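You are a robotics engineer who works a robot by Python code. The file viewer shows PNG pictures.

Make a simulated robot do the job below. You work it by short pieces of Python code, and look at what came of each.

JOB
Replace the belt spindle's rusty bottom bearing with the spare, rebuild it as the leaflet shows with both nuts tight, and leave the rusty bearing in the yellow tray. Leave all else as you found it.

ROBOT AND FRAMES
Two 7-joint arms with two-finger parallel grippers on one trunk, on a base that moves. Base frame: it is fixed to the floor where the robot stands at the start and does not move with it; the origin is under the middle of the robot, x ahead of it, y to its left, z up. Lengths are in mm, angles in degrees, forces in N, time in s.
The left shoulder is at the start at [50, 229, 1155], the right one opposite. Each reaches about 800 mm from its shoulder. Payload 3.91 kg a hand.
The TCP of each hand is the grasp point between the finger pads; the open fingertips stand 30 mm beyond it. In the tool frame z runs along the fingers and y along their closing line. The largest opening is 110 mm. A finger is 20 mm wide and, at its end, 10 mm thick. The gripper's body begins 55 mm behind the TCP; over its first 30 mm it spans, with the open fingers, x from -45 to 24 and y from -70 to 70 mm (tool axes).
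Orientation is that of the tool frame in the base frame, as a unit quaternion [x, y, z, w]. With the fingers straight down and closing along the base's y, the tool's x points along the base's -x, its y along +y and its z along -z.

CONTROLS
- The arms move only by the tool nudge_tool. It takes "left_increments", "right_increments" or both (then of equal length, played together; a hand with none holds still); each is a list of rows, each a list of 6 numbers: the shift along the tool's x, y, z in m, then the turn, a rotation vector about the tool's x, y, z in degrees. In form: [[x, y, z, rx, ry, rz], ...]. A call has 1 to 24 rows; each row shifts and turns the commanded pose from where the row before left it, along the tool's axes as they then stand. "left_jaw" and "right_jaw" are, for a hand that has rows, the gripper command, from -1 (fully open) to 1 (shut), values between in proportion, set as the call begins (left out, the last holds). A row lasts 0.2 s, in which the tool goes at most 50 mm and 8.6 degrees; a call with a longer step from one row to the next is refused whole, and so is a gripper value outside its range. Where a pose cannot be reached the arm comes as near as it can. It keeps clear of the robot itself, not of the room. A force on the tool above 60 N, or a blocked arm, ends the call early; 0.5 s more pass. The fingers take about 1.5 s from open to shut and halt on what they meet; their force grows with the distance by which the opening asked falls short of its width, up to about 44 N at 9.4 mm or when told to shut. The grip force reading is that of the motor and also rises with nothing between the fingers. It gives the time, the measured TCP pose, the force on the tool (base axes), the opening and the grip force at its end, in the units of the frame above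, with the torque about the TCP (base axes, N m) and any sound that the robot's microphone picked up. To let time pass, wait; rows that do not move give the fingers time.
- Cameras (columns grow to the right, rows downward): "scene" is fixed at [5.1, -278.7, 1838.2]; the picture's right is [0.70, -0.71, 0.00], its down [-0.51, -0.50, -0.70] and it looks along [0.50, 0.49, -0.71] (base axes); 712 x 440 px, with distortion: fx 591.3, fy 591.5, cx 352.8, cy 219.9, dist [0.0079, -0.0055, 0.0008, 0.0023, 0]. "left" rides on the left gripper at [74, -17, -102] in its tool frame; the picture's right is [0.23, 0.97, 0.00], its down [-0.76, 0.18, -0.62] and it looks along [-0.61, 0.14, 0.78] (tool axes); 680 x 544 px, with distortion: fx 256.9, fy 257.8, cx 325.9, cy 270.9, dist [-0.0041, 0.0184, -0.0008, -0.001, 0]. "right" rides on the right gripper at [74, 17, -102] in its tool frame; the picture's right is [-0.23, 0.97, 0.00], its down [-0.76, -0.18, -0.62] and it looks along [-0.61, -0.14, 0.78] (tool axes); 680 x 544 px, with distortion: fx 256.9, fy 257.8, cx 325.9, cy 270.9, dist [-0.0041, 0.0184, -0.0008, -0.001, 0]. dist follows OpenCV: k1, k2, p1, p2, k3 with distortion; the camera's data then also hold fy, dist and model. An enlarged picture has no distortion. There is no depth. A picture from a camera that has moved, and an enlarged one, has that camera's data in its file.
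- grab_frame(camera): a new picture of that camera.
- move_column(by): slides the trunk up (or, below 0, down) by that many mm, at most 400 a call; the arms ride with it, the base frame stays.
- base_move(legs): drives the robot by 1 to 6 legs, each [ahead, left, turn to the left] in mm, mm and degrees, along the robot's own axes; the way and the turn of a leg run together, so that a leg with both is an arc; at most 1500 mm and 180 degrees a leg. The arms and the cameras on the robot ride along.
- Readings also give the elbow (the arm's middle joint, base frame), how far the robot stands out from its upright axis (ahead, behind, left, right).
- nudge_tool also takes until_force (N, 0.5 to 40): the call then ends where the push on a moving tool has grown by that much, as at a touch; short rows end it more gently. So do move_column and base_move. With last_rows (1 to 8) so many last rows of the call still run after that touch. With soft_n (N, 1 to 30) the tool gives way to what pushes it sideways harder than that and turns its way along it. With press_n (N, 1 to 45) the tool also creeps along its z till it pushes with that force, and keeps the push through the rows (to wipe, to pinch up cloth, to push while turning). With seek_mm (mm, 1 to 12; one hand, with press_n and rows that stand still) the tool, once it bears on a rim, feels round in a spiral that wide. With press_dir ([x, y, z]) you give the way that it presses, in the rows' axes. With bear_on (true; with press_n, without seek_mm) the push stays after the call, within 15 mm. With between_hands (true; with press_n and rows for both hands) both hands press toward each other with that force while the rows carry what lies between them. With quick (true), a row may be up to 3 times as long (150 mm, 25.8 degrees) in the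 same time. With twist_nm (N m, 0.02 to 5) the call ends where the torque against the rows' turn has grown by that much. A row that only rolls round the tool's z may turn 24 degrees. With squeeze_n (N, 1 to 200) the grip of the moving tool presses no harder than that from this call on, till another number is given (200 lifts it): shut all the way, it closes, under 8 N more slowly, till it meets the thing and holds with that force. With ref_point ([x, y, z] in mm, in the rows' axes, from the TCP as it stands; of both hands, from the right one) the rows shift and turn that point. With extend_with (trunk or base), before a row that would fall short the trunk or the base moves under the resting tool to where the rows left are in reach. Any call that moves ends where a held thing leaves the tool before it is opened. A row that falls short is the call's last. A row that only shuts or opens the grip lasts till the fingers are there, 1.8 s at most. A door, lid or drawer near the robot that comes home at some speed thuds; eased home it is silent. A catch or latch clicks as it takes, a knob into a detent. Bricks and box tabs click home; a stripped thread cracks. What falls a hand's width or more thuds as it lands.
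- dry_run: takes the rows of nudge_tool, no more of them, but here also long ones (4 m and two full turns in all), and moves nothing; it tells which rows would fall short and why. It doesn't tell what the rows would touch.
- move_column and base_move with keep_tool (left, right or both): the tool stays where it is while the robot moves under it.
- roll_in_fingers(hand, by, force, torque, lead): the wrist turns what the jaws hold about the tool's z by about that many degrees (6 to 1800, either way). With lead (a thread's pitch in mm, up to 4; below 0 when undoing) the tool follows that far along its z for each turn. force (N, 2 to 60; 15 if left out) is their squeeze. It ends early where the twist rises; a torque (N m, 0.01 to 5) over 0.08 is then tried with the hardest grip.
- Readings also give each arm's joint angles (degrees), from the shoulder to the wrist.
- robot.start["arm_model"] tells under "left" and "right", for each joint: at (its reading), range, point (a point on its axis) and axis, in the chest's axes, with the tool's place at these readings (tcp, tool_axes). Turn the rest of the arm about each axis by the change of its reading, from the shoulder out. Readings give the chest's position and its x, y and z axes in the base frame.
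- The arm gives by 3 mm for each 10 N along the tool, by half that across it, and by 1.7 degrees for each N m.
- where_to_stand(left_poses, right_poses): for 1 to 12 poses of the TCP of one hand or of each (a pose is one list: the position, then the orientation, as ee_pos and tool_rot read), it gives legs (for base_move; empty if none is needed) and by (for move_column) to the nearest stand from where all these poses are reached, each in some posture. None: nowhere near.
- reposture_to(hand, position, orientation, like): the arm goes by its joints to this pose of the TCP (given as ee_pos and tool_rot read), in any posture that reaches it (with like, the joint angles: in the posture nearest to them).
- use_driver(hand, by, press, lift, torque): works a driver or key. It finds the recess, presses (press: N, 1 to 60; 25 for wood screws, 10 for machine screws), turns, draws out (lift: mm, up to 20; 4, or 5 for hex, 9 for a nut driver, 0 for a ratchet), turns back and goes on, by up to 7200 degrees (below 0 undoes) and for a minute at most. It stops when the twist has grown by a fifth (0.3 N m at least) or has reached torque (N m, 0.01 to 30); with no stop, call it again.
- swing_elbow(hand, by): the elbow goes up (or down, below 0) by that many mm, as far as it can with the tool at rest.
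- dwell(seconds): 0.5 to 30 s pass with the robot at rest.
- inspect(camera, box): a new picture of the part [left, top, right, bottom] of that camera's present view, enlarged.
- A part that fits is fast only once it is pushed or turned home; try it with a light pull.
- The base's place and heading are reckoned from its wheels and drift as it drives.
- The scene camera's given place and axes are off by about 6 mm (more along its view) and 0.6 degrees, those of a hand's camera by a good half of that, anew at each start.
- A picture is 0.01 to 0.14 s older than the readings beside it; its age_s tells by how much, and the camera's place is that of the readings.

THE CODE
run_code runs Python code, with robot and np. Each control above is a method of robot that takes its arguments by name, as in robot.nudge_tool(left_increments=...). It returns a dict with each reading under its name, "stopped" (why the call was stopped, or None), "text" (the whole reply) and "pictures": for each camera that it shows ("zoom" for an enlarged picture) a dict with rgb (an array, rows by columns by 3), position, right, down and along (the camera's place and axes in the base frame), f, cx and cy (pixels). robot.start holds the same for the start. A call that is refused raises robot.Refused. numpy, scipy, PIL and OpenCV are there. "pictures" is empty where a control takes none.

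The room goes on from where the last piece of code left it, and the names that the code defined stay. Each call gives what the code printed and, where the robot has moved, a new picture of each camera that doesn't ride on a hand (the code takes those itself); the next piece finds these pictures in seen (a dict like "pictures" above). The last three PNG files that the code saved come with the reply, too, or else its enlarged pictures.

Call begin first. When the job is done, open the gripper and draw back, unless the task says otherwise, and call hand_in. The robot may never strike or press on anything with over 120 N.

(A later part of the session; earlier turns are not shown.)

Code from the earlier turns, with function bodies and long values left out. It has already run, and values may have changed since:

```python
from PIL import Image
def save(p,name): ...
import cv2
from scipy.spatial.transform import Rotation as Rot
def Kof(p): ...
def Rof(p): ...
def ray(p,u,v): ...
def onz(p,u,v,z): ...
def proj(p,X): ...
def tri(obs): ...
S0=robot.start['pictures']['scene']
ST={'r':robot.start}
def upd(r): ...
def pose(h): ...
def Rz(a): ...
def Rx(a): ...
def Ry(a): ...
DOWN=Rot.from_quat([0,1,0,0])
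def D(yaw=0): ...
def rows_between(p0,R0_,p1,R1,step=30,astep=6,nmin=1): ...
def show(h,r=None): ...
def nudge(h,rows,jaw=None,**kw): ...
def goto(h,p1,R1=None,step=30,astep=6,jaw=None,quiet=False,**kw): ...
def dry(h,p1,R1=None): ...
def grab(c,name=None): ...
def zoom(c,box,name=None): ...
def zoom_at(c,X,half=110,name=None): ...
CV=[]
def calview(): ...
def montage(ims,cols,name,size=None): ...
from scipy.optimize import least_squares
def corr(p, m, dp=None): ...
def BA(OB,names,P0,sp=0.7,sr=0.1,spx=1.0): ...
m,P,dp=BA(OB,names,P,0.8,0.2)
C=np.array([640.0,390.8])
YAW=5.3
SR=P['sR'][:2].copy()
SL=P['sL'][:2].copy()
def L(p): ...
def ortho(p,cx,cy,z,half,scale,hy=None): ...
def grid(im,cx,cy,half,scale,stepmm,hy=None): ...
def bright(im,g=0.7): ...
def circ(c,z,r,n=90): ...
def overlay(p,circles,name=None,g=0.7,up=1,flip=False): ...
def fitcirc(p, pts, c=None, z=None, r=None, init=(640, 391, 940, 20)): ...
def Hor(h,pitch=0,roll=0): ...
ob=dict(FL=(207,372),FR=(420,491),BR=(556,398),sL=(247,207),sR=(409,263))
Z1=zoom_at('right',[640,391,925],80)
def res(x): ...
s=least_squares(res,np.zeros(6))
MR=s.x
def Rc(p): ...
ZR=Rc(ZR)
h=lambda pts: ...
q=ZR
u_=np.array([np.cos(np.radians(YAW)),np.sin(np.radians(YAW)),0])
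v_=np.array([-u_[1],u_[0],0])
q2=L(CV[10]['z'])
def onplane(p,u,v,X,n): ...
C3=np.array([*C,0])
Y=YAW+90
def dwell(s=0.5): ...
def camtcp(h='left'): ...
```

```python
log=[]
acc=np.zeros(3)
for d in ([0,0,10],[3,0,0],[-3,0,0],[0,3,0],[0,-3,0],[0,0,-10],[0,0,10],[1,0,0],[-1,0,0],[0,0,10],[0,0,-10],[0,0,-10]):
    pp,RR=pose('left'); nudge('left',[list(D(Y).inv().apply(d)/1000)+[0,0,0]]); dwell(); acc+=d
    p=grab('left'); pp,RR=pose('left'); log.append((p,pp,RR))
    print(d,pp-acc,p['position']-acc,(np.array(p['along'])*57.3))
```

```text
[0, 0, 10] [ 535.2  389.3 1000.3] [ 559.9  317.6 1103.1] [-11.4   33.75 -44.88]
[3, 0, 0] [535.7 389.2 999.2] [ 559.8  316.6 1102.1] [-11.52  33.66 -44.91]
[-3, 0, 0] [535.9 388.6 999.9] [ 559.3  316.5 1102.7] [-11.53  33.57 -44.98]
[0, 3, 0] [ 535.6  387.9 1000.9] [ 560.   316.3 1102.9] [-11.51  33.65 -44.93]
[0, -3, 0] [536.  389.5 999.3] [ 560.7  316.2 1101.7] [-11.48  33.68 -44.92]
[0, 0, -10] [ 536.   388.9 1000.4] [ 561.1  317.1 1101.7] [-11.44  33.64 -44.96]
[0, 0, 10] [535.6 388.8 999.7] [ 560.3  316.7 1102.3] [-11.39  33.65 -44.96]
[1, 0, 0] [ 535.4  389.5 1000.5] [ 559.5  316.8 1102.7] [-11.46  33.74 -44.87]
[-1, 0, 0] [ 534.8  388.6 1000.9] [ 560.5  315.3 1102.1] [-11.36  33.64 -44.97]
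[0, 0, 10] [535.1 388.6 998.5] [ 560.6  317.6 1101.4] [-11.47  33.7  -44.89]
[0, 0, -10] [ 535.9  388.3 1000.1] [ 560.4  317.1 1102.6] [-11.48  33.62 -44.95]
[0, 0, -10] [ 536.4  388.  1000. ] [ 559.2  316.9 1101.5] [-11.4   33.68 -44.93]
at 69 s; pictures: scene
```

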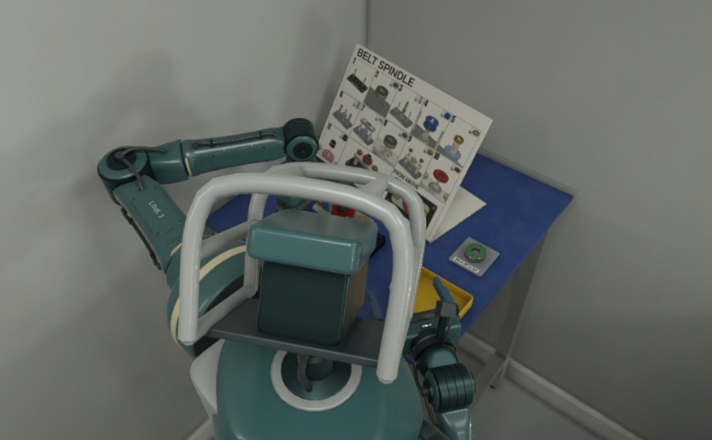

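```python
def camR(p):
    U,_,Vt=np.linalg.svd(Rof(p).T); return Rot.from_matrix(U@Vt)
TC=np.mean([RR.inv().apply(p['position']-pp) for p,pp,RR in log],0)
RC=Rot.concatenate([RR.inv()*camR(p) for p,pp,RR in log]+[c['pose'][1].inv()*camR(c['z']) for c in CV]).mean()
print(TC,RC.as_matrix().round(4).tolist())
TC=np.array([73.9,-17.2,-102.0])
E={}
def meas():
    p=grab('left'); pp,RR=pose('left'); R2=camR(p)*RC.inv(); p2=np.array(p['position'])-R2.apply(TC)
    R=R2*Rot.from_rotvec(0.3*(R2.inv()*RR).as_rotvec())
    return (pp+p2)/2,R
def reset():
    dwell(); E['p'],E['R']=meas(); E['v']=0.15; E['va']=0.01
def fuse(dist,ang):
    pm,Rm=meas()
    E['v']+=(0.06+0.004*dist+0.012*ang)**2; E['va']+=(0.02+0.0006*dist+0.004*ang)**2
    inn=pm-E['p']
    if np.abs(inn).max()>1.6+3*np.sqrt(E['v']): print('  (pose off by',inn,')'); E['v']=10
    k=E['v']/(E['v']+0.15); E['p']=E['p']+k*inn; E['v']*=1-k
    ia=(E['R'].inv()*Rm).as_rotvec()
    if np.degrees(np.linalg.norm(ia))>0.6: E['va']=10
    k=E['va']/(E['va']+0.004); E['R']=E['R']*Rot.from_rotvec(k*ia); E['va']*=1-k
def st(tag=''):
    r=ST['r']; e=(E['R']*DOWN.inv()).as_euler('xyz',degrees=True)
    print(tag,'p',E['p'],'rpy',e,'Fm',r.get('left_mean force',r['left_ft_force']),'T',r['left_ft_torque'],'w',r['left_gripper_width'],'g',r['left_grip_force'])
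def extra(r):
    ks=[l for l in r['text'].split('\n') if not any(l.startswith(k) for k in ('t:','left_','right_','trunk','robot x','stands','chest','left joints','right joints'))]
    if ks or r['stopped']: print('   >>',r['stopped'],ks)
def go(p1=None,R1=None,d=None,step=30,astep=7,jaw=None,quiet=False,**kw):
    p0,R0_=E['p'].copy(),E['R']; R1=R0_ if R1 is None else R1
    p1=p0+np.array(d,float) if d is not None else (p0 if p1 is None else np.array(p1,float))
    rows=rows_between(p0,R0_,p1,R1,step,astep)
    for i in range(0,len(rows),24):
        r=nudge('left',rows[i:i+24],jaw,**kw); extra(r)
        if r['stopped']: break
    if r['stopped'] or any(k in kw for k in('soft_n','press_n')): reset()
    else:
        dwell(); E['p'],E['R']=p1,R1; fuse(np.linalg.norm(p1-p0),np.degrees((R0_.inv()*R1).magnitude()))
    if not quiet: st()
    return r
def jw(w): return 1-2*w/110.
def jaws(w,n=6,**kw):
    r=nudge('left',[[0]*6]*n,jw(w),**kw); extra(r); st('jaws'); return r
reset(); st()
jaws(40)
go([535,390,910],D(Y))
go(d=[0,0,-24],step=1,until_force=3)
```

```text
[  74.38  -16.93 -102.11] [[0.2267, -0.762, -0.6066], [0.974, 0.1782, 0.1402], [0.0013, -0.6226, 0.7826]]
 p [535.66 388.27 999.69] rpy [ 0.08  0.17 95.62] Fm [-0.15, 0.15, 0.03] T [0.02, 0.01, -0.01] w 110.2 g 0.1
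jaws p [535.66 388.27 999.69] rpy [ 0.08  0.17 95.62] Fm [-0.04, -0.2, -0.03] T [-0.01, -0.01, 0.03] w 39.7 g 0.1
 p [535.75 390.44 910.35] rpy [-0.02 -0.11 95.31] Fm [-0.12, 0.26, -0.54] T [0.01, -0.01, -0.01] w 39.7 g 0.0
   >> stopped in row 23 (left hand): the force on the tool changed by as much as was asked; the commanded pose now lies on the row's line, as far along as the tool got ["stopped in row 23 (left hand): the force on the tool changed by as much as was asked; the commanded pose now lies on the row's line, as far along as the tool got"]
 p [533.57 391.22 889.65] rpy [ 0.01 -0.13 95.29] Fm [-0.17, -0.06, 0.13] T [0.0, 0.01, -0.03] w 39.7 g 0.4
at 79 s; pictures: scene
```

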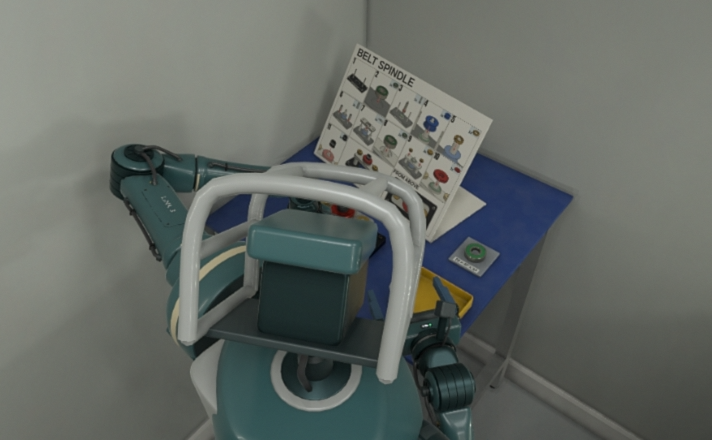

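```python
ZT=889.6
z1=zoom_at('right',[535,390,870],60,'a.png')
go(d=[0,0,5]); go([535,390,1020],D(Y)); jaws(6)
go([*C,1020],D(Y)); go([*C,997],D(Y))
go(d=[0,0,-12],step=0.5,until_force=2.5)
z2=zoom_at('right',[*C,950],62,'b.png')
go(d=[0,0,12])
```

```text
p [533.53 391.29 894.85] rpy [-0.02 -0.09 95.33] Fm [-0.38, -0.28, -0.5] T [0.01, -0.01, 0.01] w 39.7 g 0.0
 p [ 536.11  388.88 1019.86] rpy [-0.05 -0.08 95.29] Fm [-0.06, -0.04, 0.38] T [0.02, -0.02, -0.04] w 39.7 g 0.1
jaws p [ 536.11  388.88 1019.86] rpy [-0.05 -0.08 95.29] Fm [0.04, 0.1, -0.13] T [-0.01, -0.01, -0.01] w 5.3 g 0.0
 p [ 639.79  390.82 1018.62] rpy [-0.04 -0.11 95.26] Fm [-0.09, 0.15, -0.12] T [0.0, 0.02, 0.03] w 5.3 g 0.1
 p [640.17 390.88 997.47] rpy [ 0.17  0.11 95.27] Fm [0.4, 0.18, 0.03] T [-0.01, 0.02, -0.01] w 5.3 g 0.0
   >> stopped in row 19 (left hand): the force on the tool changed by as much as was asked; the commanded pose now lies on the row's line, as far along as the tool got ["stopped in row 19 (left hand): the force on the tool changed by as much as was asked; the commanded pose now lies on the row's line, as far along as the tool got"]
 p [640.32 390.56 990.5 ] rpy [ 0.28  0.22 95.17] Fm [0.64, -0.06, 0.05] T [0.03, 0.01, 0.02] w 5.3 g 0.1
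 p [ 639.73  390.52 1002.29] rpy [ 0.31  0.2  95.2 ] Fm [-0.24, -0.09, 0.04] T [0.01, 0.02, 0.0] w 5.3 g 0.0
at 92 s; pictures: scene, a.png, b.png
```

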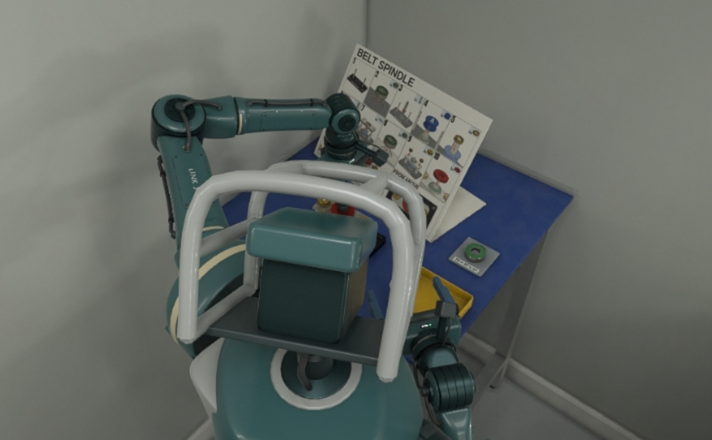

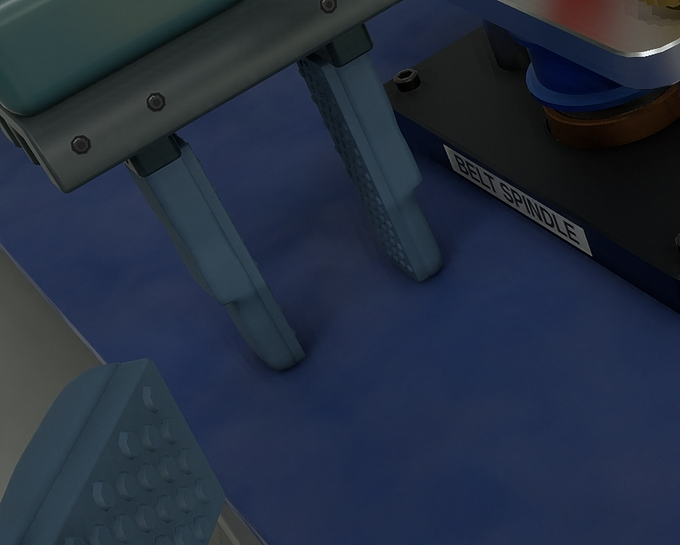

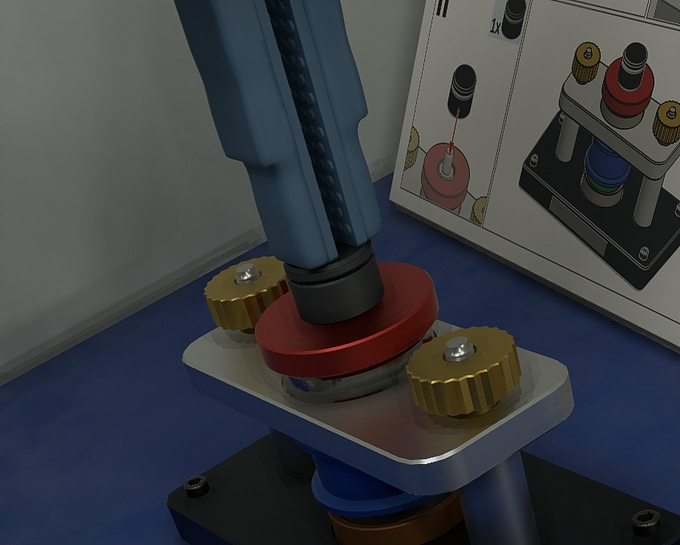

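```python
def grip(sq,n=3):
    r=nudge('left',[[0]*6]*n,1.0,squeeze_n=sq); extra(r); dwell(0.6); st('grip'); return r
def Fm(): return np.array(ST['r'].get('left_mean force',ST['r']['left_ft_force']))
def lz(X,half=62,name=None): return L(zoom_at('left',X,half,name))
def rz(X,half=62,name=None): return Rc(zoom_at('right',X,half,name))
def look(X,name='a.png',hl=85,hr=62):
    a=lz(X,hl); b=rz(X,hr); montage([bright(a['rgb'],.75),bright(b['rgb'],.75)],2,name); return a,b
jaws(42)
go([*C,990],D(Y)); go([*C,977],D(Y),step=5)
a,b=look([*C,950],'a.png')
grip(15)
go(d=[0,0,4],step=0.5,until_force=8)
a,b=look([*C,950],'b.png')
```

```text
jaws p [ 639.73  390.52 1002.29] rpy [ 0.31  0.2  95.2 ] Fm [0.06, -0.12, 0.03] T [0.0, 0.0, 0.0] w 42.4 g 0.1
 p [640.1  390.44 990.1 ] rpy [-0.02 -0.08 95.31] Fm [0.15, -0.26, -0.29] T [0.02, -0.01, 0.0] w 42.4 g 0.1
 p [640.07 391.11 976.94] rpy [-0.03 -0.07 95.31] Fm [0.23, 0.06, 0.13] T [0.01, 0.01, -0.01] w 42.4 g 0.0
grip p [640.07 391.11 976.94] rpy [-0.03 -0.07 95.31] Fm [-0.74, 0.74, -0.17] T [0.02, 0.02, -0.01] w 25.4 g 12.6
 p [640.19 391.18 980.42] rpy [ 0.01 -0.05 95.29] Fm [-0.75, -0.28, -4.68] T [-0.07, 0.02, -0.02] w 25.4 g 12.1
at 102 s; pictures: scene, a.png, b.png
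```

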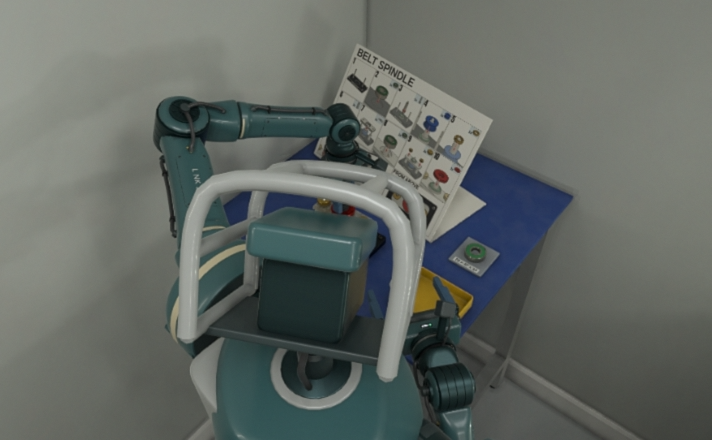

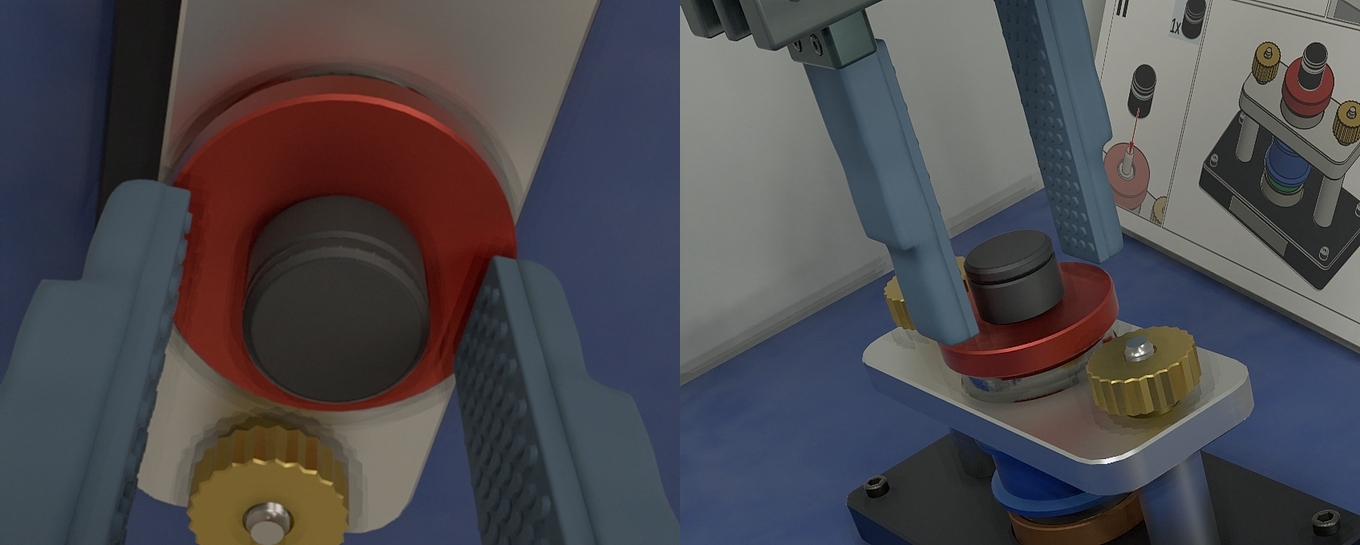

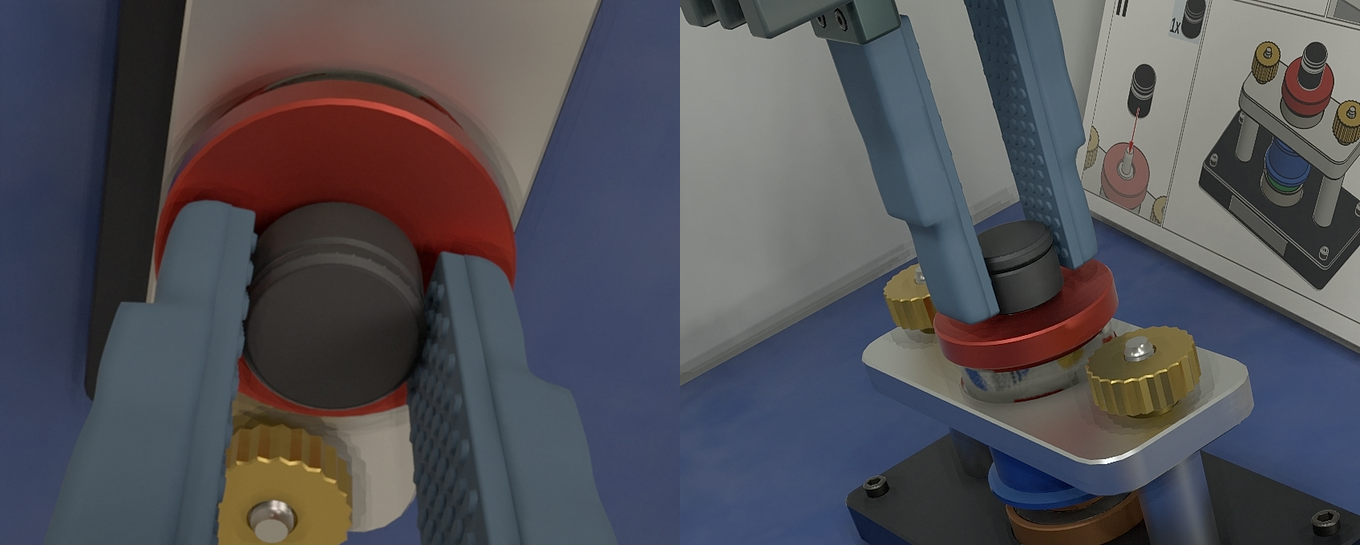

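```python
go([*C,977],step=1)
jaws(42)
go([*C,1060],D(Y)); go([600,480,1080],D(Y))
p=grab('right')
ims=[zoom('right',b)['rgb'] for b in ([300,80,400,160],[400,50,500,130],[370,0,470,80])]
p=grab('scene'); 
montage([bright(i) for i in ims],2,'a.png')
```

```text
p [639.98 390.9  977.05] rpy [ 0.04 -0.08 95.31] Fm [-1.36, -0.81, -0.82] T [-0.02, 0.08, -0.04] w 25.4 g 12.5
jaws p [639.98 390.9  977.05] rpy [ 0.04 -0.08 95.31] Fm [-0.16, 0.14, -0.13] T [0.02, 0.01, -0.03] w 42.4 g 0.1
 p [ 640.52  390.38 1059.89] rpy [ 0.03 -0.11 95.31] Fm [0.26, 0.22, -0.18] T [0.02, 0.01, 0.0] w 42.4 g 0.1
 p [ 600.63  480.92 1079.43] rpy [-0.18  0.12 95.27] Fm [-0.09, 0.08, 0.18] T [0.0, -0.02, 0.0] w 42.4 g 0.2
at 108 s; pictures: scene, a.png
```

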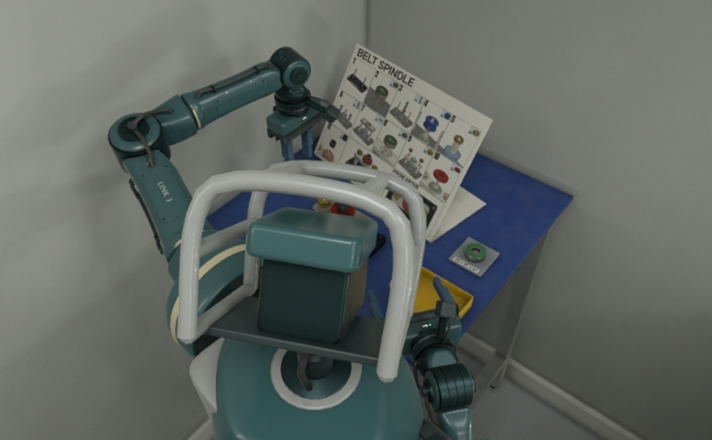

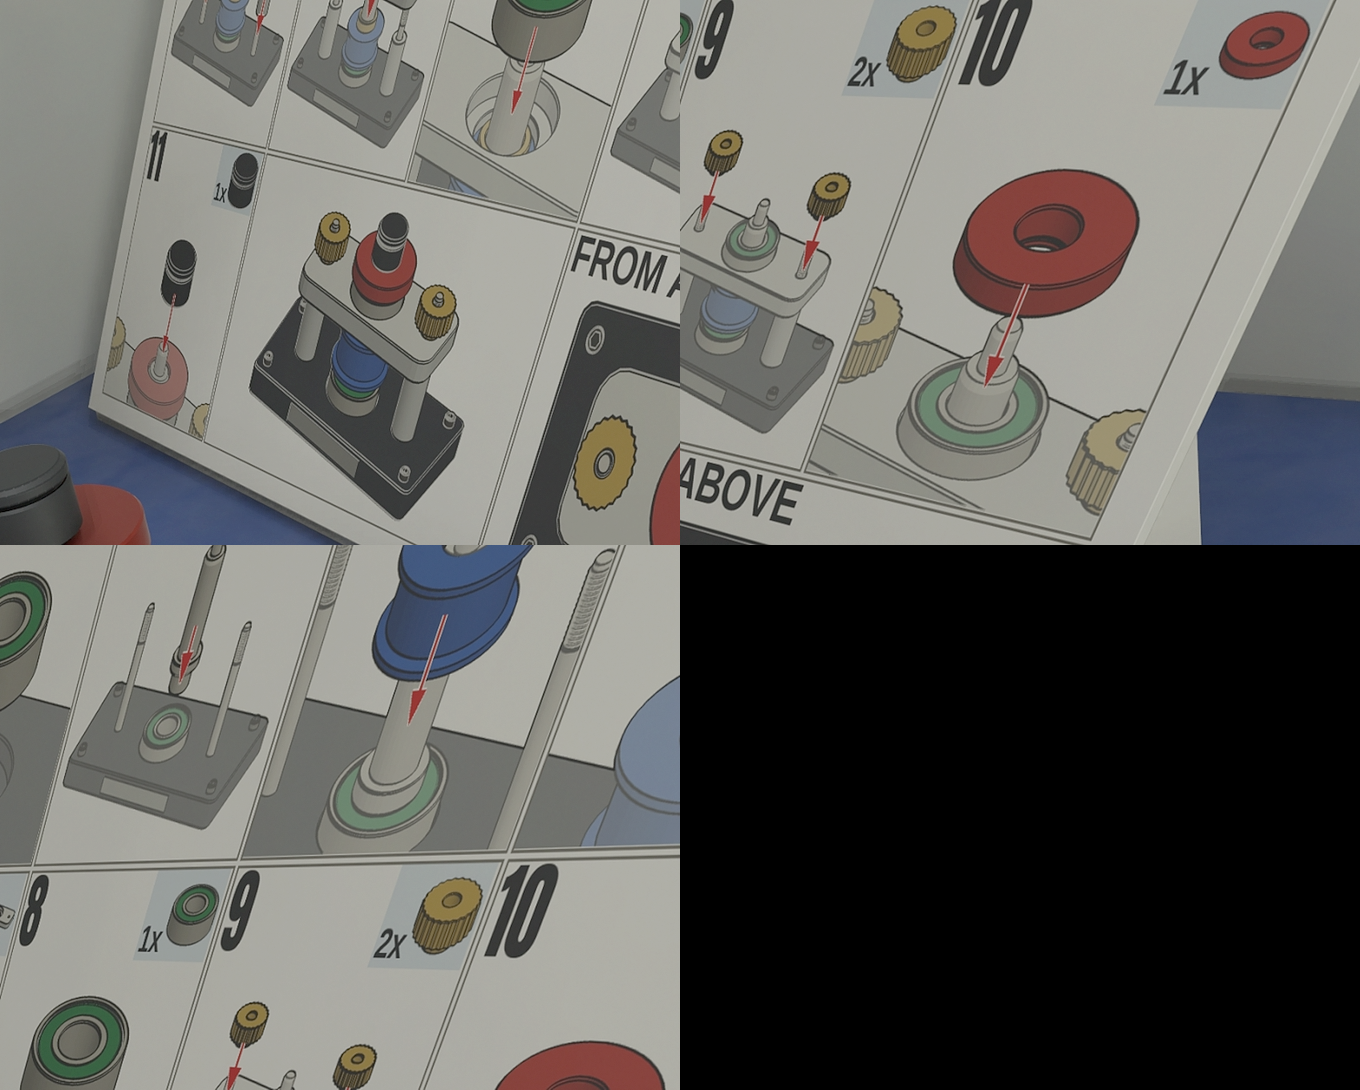

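```python
go([*C,1020],D(Y)); go([*C,990],D(Y)); go([*C,977],D(Y),step=5)
grip(30)
for i in range(8):
    r=go(d=[0,0,1.5],step=0.5)
    if Fm()[2]<-24: break
a,b=look([*C,950],'a.png')
```

```text
p [ 639.74  390.97 1020.86] rpy [-0.02  0.05 95.3 ] Fm [0.28, -0.19, -0.37] T [0.0, 0.03, -0.02] w 42.4 g 0.1
 p [639.9  391.18 989.91] rpy [-0.02  0.06 95.3 ] Fm [0.26, -0.52, 0.14] T [0.04, 0.0, 0.01] w 42.4 g 0.1
 p [639.84 390.73 977.28] rpy [-0.03  0.04 95.32] Fm [-0.14, 0.27, -0.32] T [0.01, -0.02, 0.0] w 42.4 g 0.0
grip p [639.84 390.73 977.28] rpy [-0.03  0.04 95.32] Fm [0.01, -0.37, 0.17] T [0.0, 0.01, -0.01] w 24.9 g 27.5
 p [639.74 390.73 978.52] rpy [-0.04  0.09 95.33] Fm [-0.11, -0.11, -2.31] T [-0.01, -0.03, -0.04] w 24.9 g 26.7
 p [639.56 390.71 979.64] rpy [-0.02  0.12 95.33] Fm [-0.37, -0.2, -4.2] T [-0.01, 0.01, 0.01] w 24.9 g 27.2
 p [639.49 390.51 980.79] rpy [-0.07  0.07 95.34] Fm [0.97, 0.96, -4.97] T [0.05, -0.08, -0.01] w 24.9 g 27.2
 p [639.3  390.39 981.99] rpy [-0.05  0.09 95.34] Fm [0.25, 0.06, -4.51] T [-0.01, -0.07, -0.02] w 24.9 g 26.9
  (pose off by [ 0.58 -0.89 -2.26] )
 p [639.87 389.51 981.26] rpy [-0.01  0.09 95.35] Fm [-0.78, 0.61, -7.44] T [0.01, 0.05, 0.03] w 24.9 g 28.0
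   >> None ['heard: pop']
  (pose off by [-0.26 -0.35  3.43] )
 p [639.61 389.16 986.14] rpy [-0.    0.08 95.34] Fm [-0.13, 0.32, -0.01] T [0.0, 0.02, -0.03] w 24.9 g 27.3
 p [639.45 389.1  988.  ] rpy [-0.02  0.12 95.34] Fm [0.39, 0.14, -0.29] T [0.03, 0.04, -0.01] w 24.9 g 27.8
 p [639.52 389.25 989.21] rpy [-0.02  0.12 95.34] Fm [0.11, 0.17, 0.12] T [0.02, 0.0, 0.03] w 24.9 g 27.8
at 125 s; pictures: scene, a.png
```

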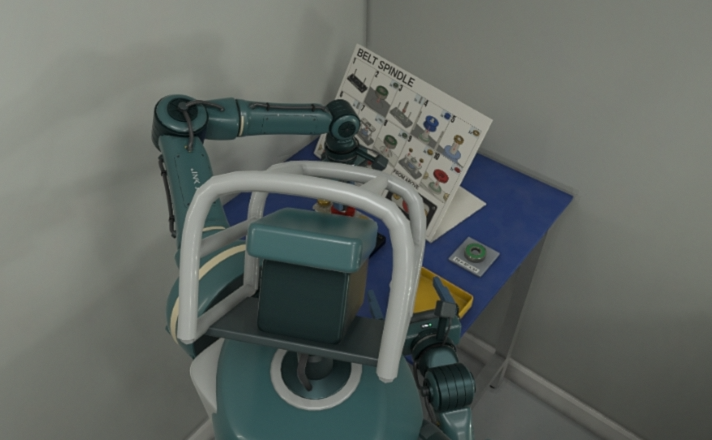

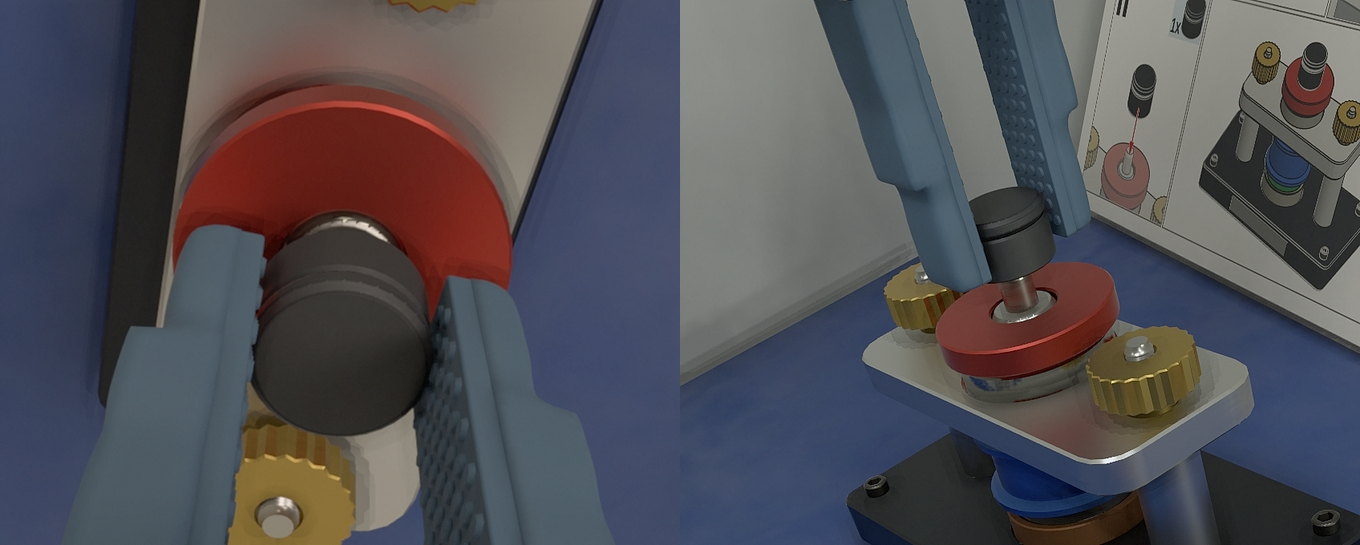

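```python
print('leaflet top right',onplane(S0,493,121,np.array([757,232,860.]),np.array([.078,.997,0])))
STORE={}
def down_touch(zexp,f=2.5,above=3,over=3,step=0.5):
    go([E['p'][0],E['p'][1],zexp+above],step=15,quiet=True)
    return go(d=[0,0,-(above+over)],step=step,until_force=f)
def over(xy,z=1030,yaw=None):
    R=D(Y if yaw is None else yaw)
    if E['p'][2]<z-2: go([E['p'][0],E['p'][1],z],step=20,quiet=True)
    go([xy[0],xy[1],z],R,quiet=True)
def settle(xy,z,yaw=None,step=15):
    R=D(Y if yaw is None else yaw)
    go([xy[0],xy[1],z],R,step=step,quiet=True); go([xy[0],xy[1],z],R)
go(d=[0,0,10],step=2)
over((680,250),1020)
settle((680,250),910)
a,b=look([680,250,875],'a.png',100,70)
```

```text
leaflet top right [ 914.31  219.69 1116.19]
 p [639.64 389.15 998.86] rpy [-0.02  0.11 95.36] Fm [-0.29, 0.05, -0.44] T [-0.02, 0.01, -0.02] w 24.9 g 27.4
 p [680.06 249.74 910.07] rpy [ 0.1  -0.11 95.32] Fm [-0.38, -0.23, -0.19] T [0.01, 0.0, -0.05] w 25.0 g 24.2
at 133 s; pictures: scene, a.png
```

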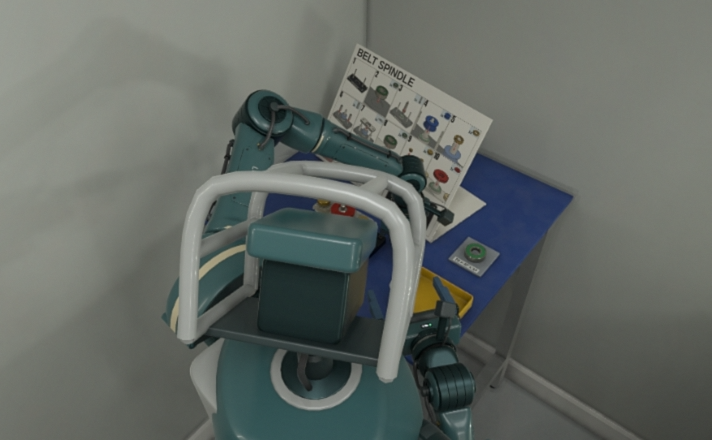

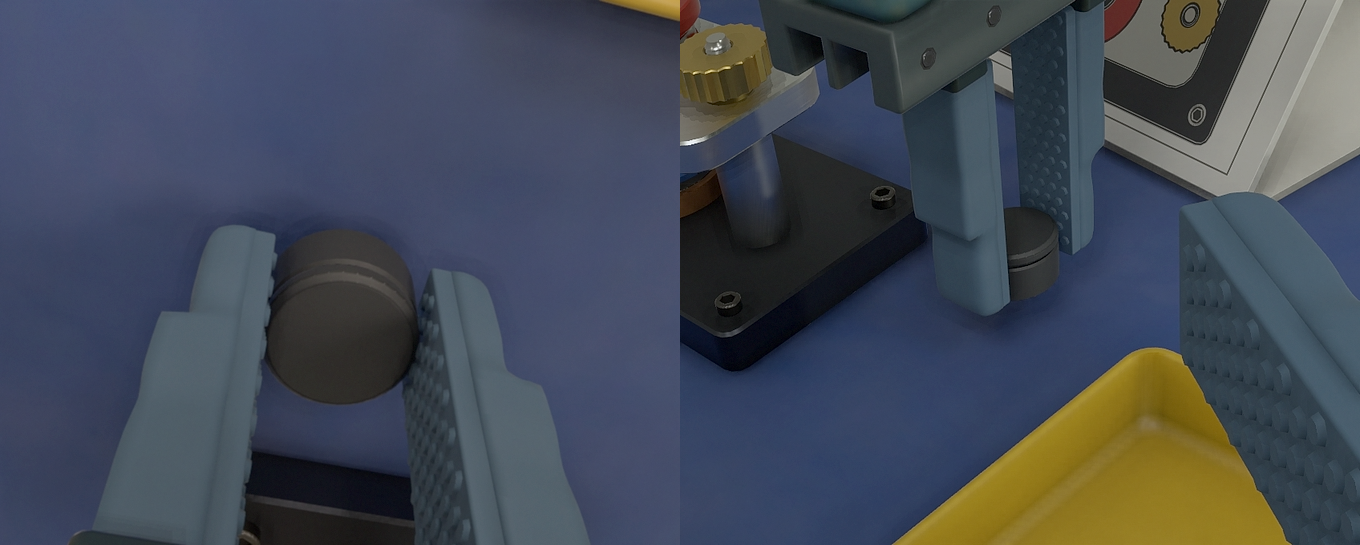

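```python
down_touch(892.7)
STORE['cap']=E['p'].copy()
jaws(42); go(d=[0,0,25],step=10)
a,b=look([680,250,870],'a.png',85,62)
over(C,1020); jaws(68); settle(C,990)
a,b=look([*C,945],'b.png',85,62)
```

```text
>> stopped in row 8 (left hand): the force on the tool changed by as much as was asked; the commanded pose now lies on the row's line, as far along as the tool got ["stopped in row 8 (left hand): the force on the tool changed by as much as was asked; the commanded pose now lies on the row's line, as far along as the tool got"]
 p [680.41 249.83 892.51] rpy [ 0.15 -0.31 95.35] Fm [0.25, -0.05, 0.21] T [-0.04, 0.02, 0.03] w 25.0 g 23.8
jaws p [680.41 249.83 892.51] rpy [ 0.15 -0.31 95.35] Fm [-0.07, 0.09, 0.3] T [-0.04, 0.0, 0.01] w 42.2 g 0.2
 p [679.09 250.28 917.89] rpy [ 0.18 -0.3  95.35] Fm [-0.1, 0.05, 0.69] T [0.01, -0.02, 0.04] w 42.2 g 0.1
jaws p [ 639.57  390.46 1020.17] rpy [ 0.    0.01 95.29] Fm [-0.03, 0.35, -0.2] T [0.0, 0.0, -0.01] w 67.9 g 0.0
 p [640.27 390.85 989.96] rpy [-0.01  0.04 95.29] Fm [0.14, 0.24, -0.11] T [-0.01, 0.01, -0.01] w 67.9 g 0.2
at 148 s; pictures: scene, a.png, b.png
```

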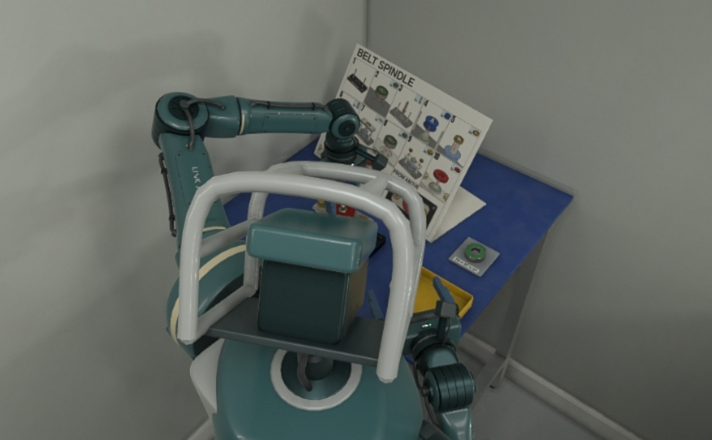

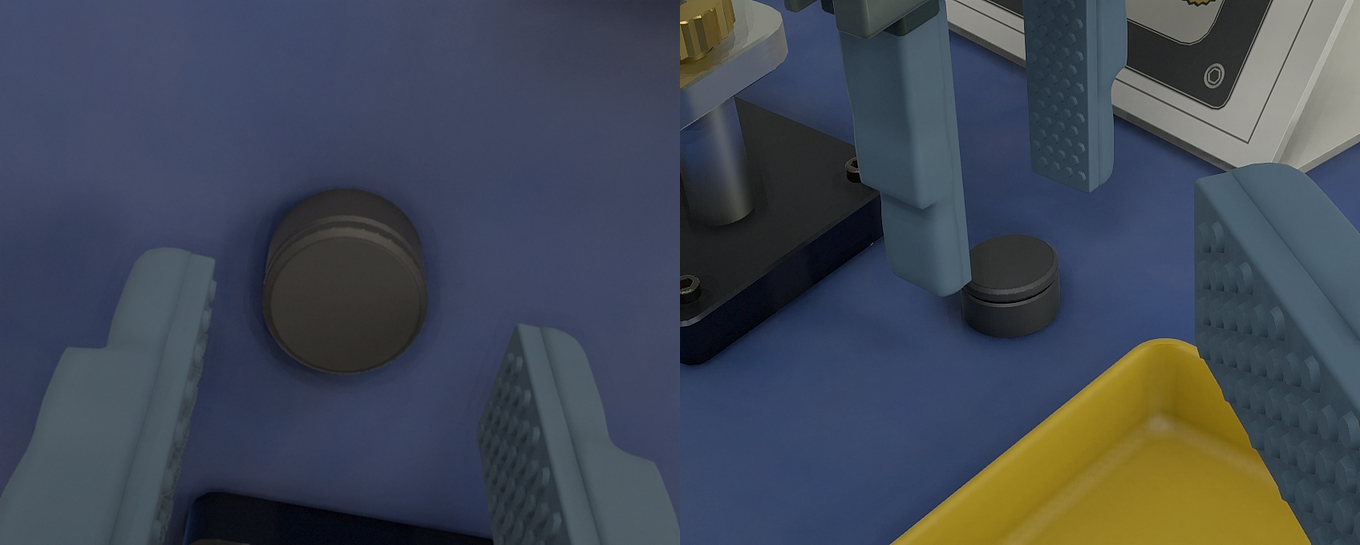

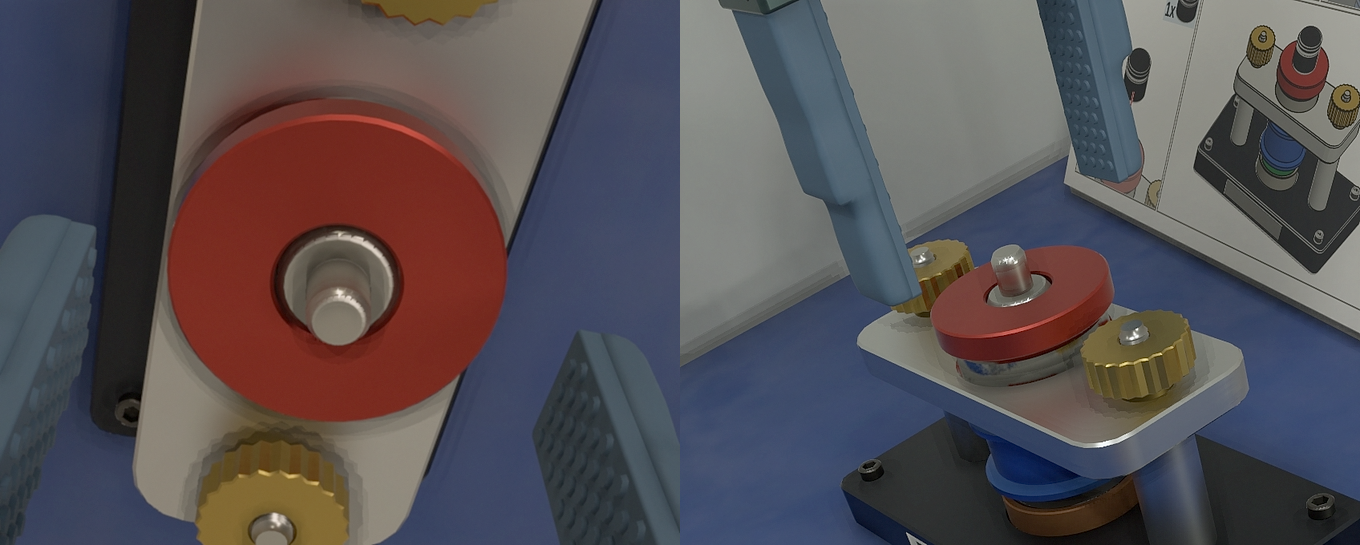

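```python
print('stub top',tri([(a,339,323),(b,1008-680,252)]))
print('disc',fitcirc(a,[(168,270),(220,155),(330,116),(440,150),(506,265),(470,370),(340,421),(215,375)],z=944.3,init=(640,391,944,27)))
settle(C,967.2,step=8)
grip(20)
STORE['disc_grip']=E['p'].copy()
for i in range(3):
    go(d=[0,0,2],step=0.5)
    if Fm()[2]<-4: break
a,b=look([*C,945],'b.png',85,62)
```

```text
stub top (array([640.36, 391.65, 955.05]), [0.4, 0.4])
disc (array([640.5 , 391.24]), 944.3, 26.91, 0.34)
 p [639.75 390.87 967.32] rpy [ 0.    0.03 95.3 ] Fm [0.35, -0.03, 0.26] T [-0.02, 0.02, -0.04] w 67.9 g 0.1
grip p [639.75 390.87 967.32] rpy [ 0.    0.03 95.3 ] Fm [0.36, -0.19, -0.06] T [-0.01, 0.0, -0.01] w 53.0 g 17.0
 p [639.7  390.83 969.18] rpy [ 0.    0.04 95.31] Fm [-0.49, 0.68, -0.23] T [0.04, 0.03, 0.0] w 53.0 g 17.1
 p [639.73 390.83 971.08] rpy [ 0.01  0.04 95.32] Fm [-0.69, 0.11, -0.72] T [-0.02, -0.01, -0.01] w 53.0 g 17.2
 p [639.68 390.74 973.09] rpy [ 0.01  0.06 95.31] Fm [0.15, 0.1, -0.23] T [0.01, -0.02, -0.03] w 53.0 g 17.2
at 157 s; pictures: scene, b.png
```

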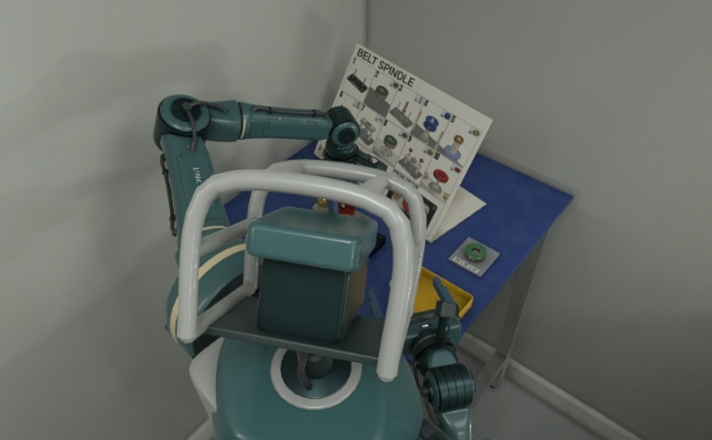

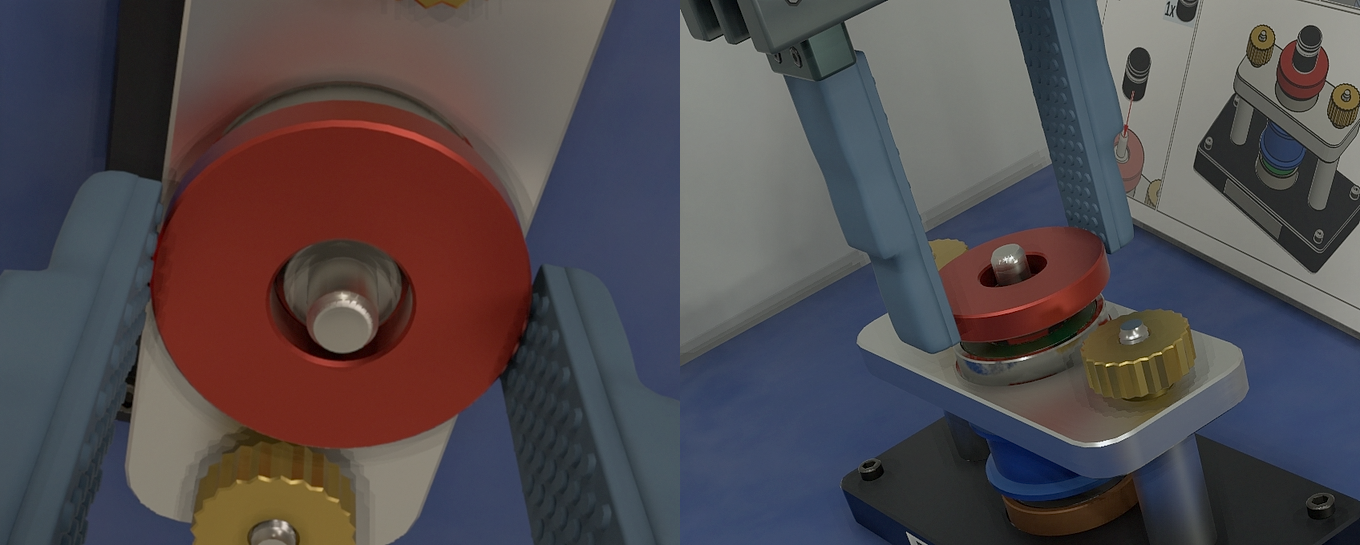

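```python
REF={}
BOXH=[235,120,405,256]
def inhand(): return zoom('left',[230,140,410,284])
go(d=[0,0,20],step=2)
REF['disc']=inhand()
over((598,250),1020)
settle((598,250),905)
down_touch(891.0)
STORE['disc']=E['p'].copy()
jaws(68); go(d=[0,0,25],step=10)
a,b=look([598,250,868],'a.png',85,70)
```

```text
p [639.87 390.5  993.22] rpy [-0.01  0.08 95.32] Fm [-0.37, 0.33, -0.21] T [-0.01, -0.04, 0.01] w 53.0 g 16.7
 p [598.14 250.41 904.82] rpy [-0.03  0.01 95.29] Fm [-0.01, 0.0, -0.12] T [0.0, -0.04, -0.03] w 53.0 g 17.5
   >> stopped in row 4 (left hand): the force on the tool changed by as much as was asked; the commanded pose now lies on the row's line, as far along as the tool got ["stopped in row 4 (left hand): the force on the tool changed by as much as was asked; the commanded pose now lies on the row's line, as far along as the tool got"]
 p [598.33 250.32 893.99] rpy [-0.03  0.09 95.3 ] Fm [0.11, 0.34, 0.22] T [-0.03, 0.01, 0.0] w 53.0 g 16.9
jaws p [598.33 250.32 893.99] rpy [-0.03  0.09 95.3 ] Fm [0.02, -0.09, 0.08] T [0.01, 0.0, 0.02] w 67.9 g 0.0
 p [598.81 249.9  918.32] rpy [-0.01  0.13 95.29] Fm [-0.35, 0.23, -0.22] T [0.0, 0.01, -0.01] w 67.9 g 0.1
at 173 s; pictures: scene, a.png
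```

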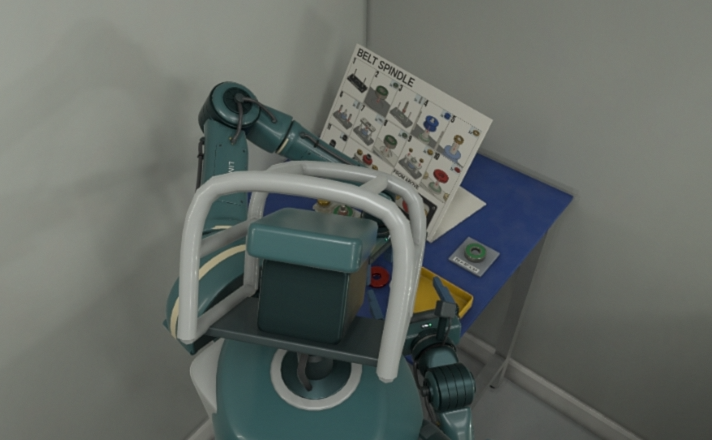

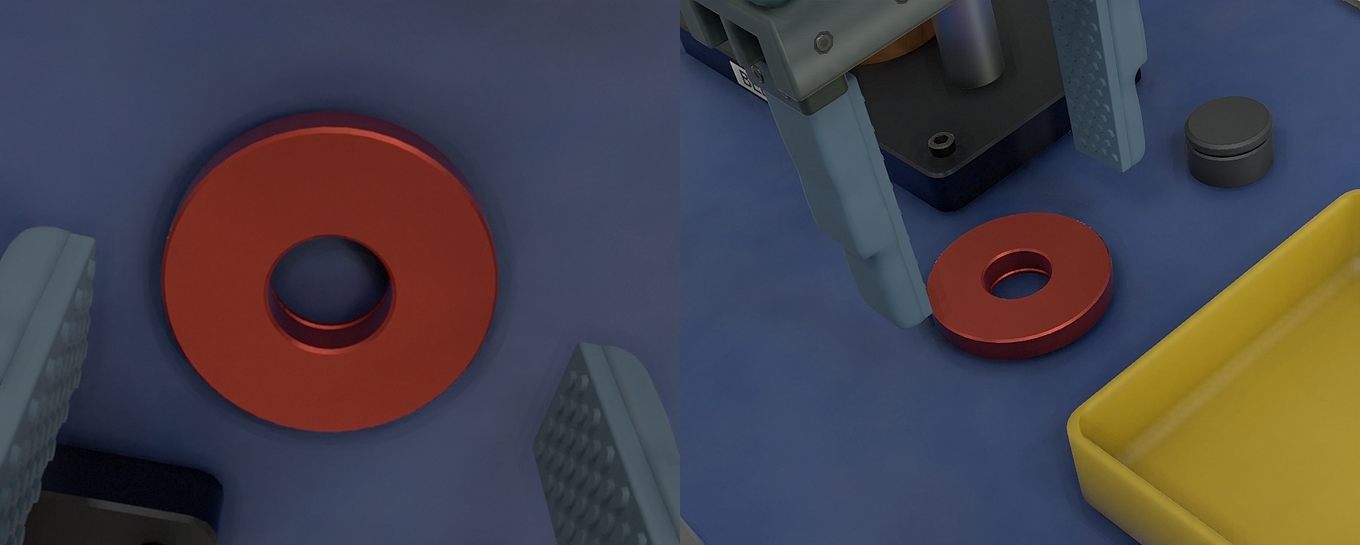

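```python
over(C,1020); settle(C,1000)
a,b=look([*C,935],'a.png',110,55)
```

```text
p [ 639.89  390.79 1000.12] rpy [-0.03  0.08 95.28] Fm [0.12, 0.4, -0.23] T [0.01, 0.0, 0.0] w 67.9 g 0.1
at 179 s; pictures: scene, a.png
```

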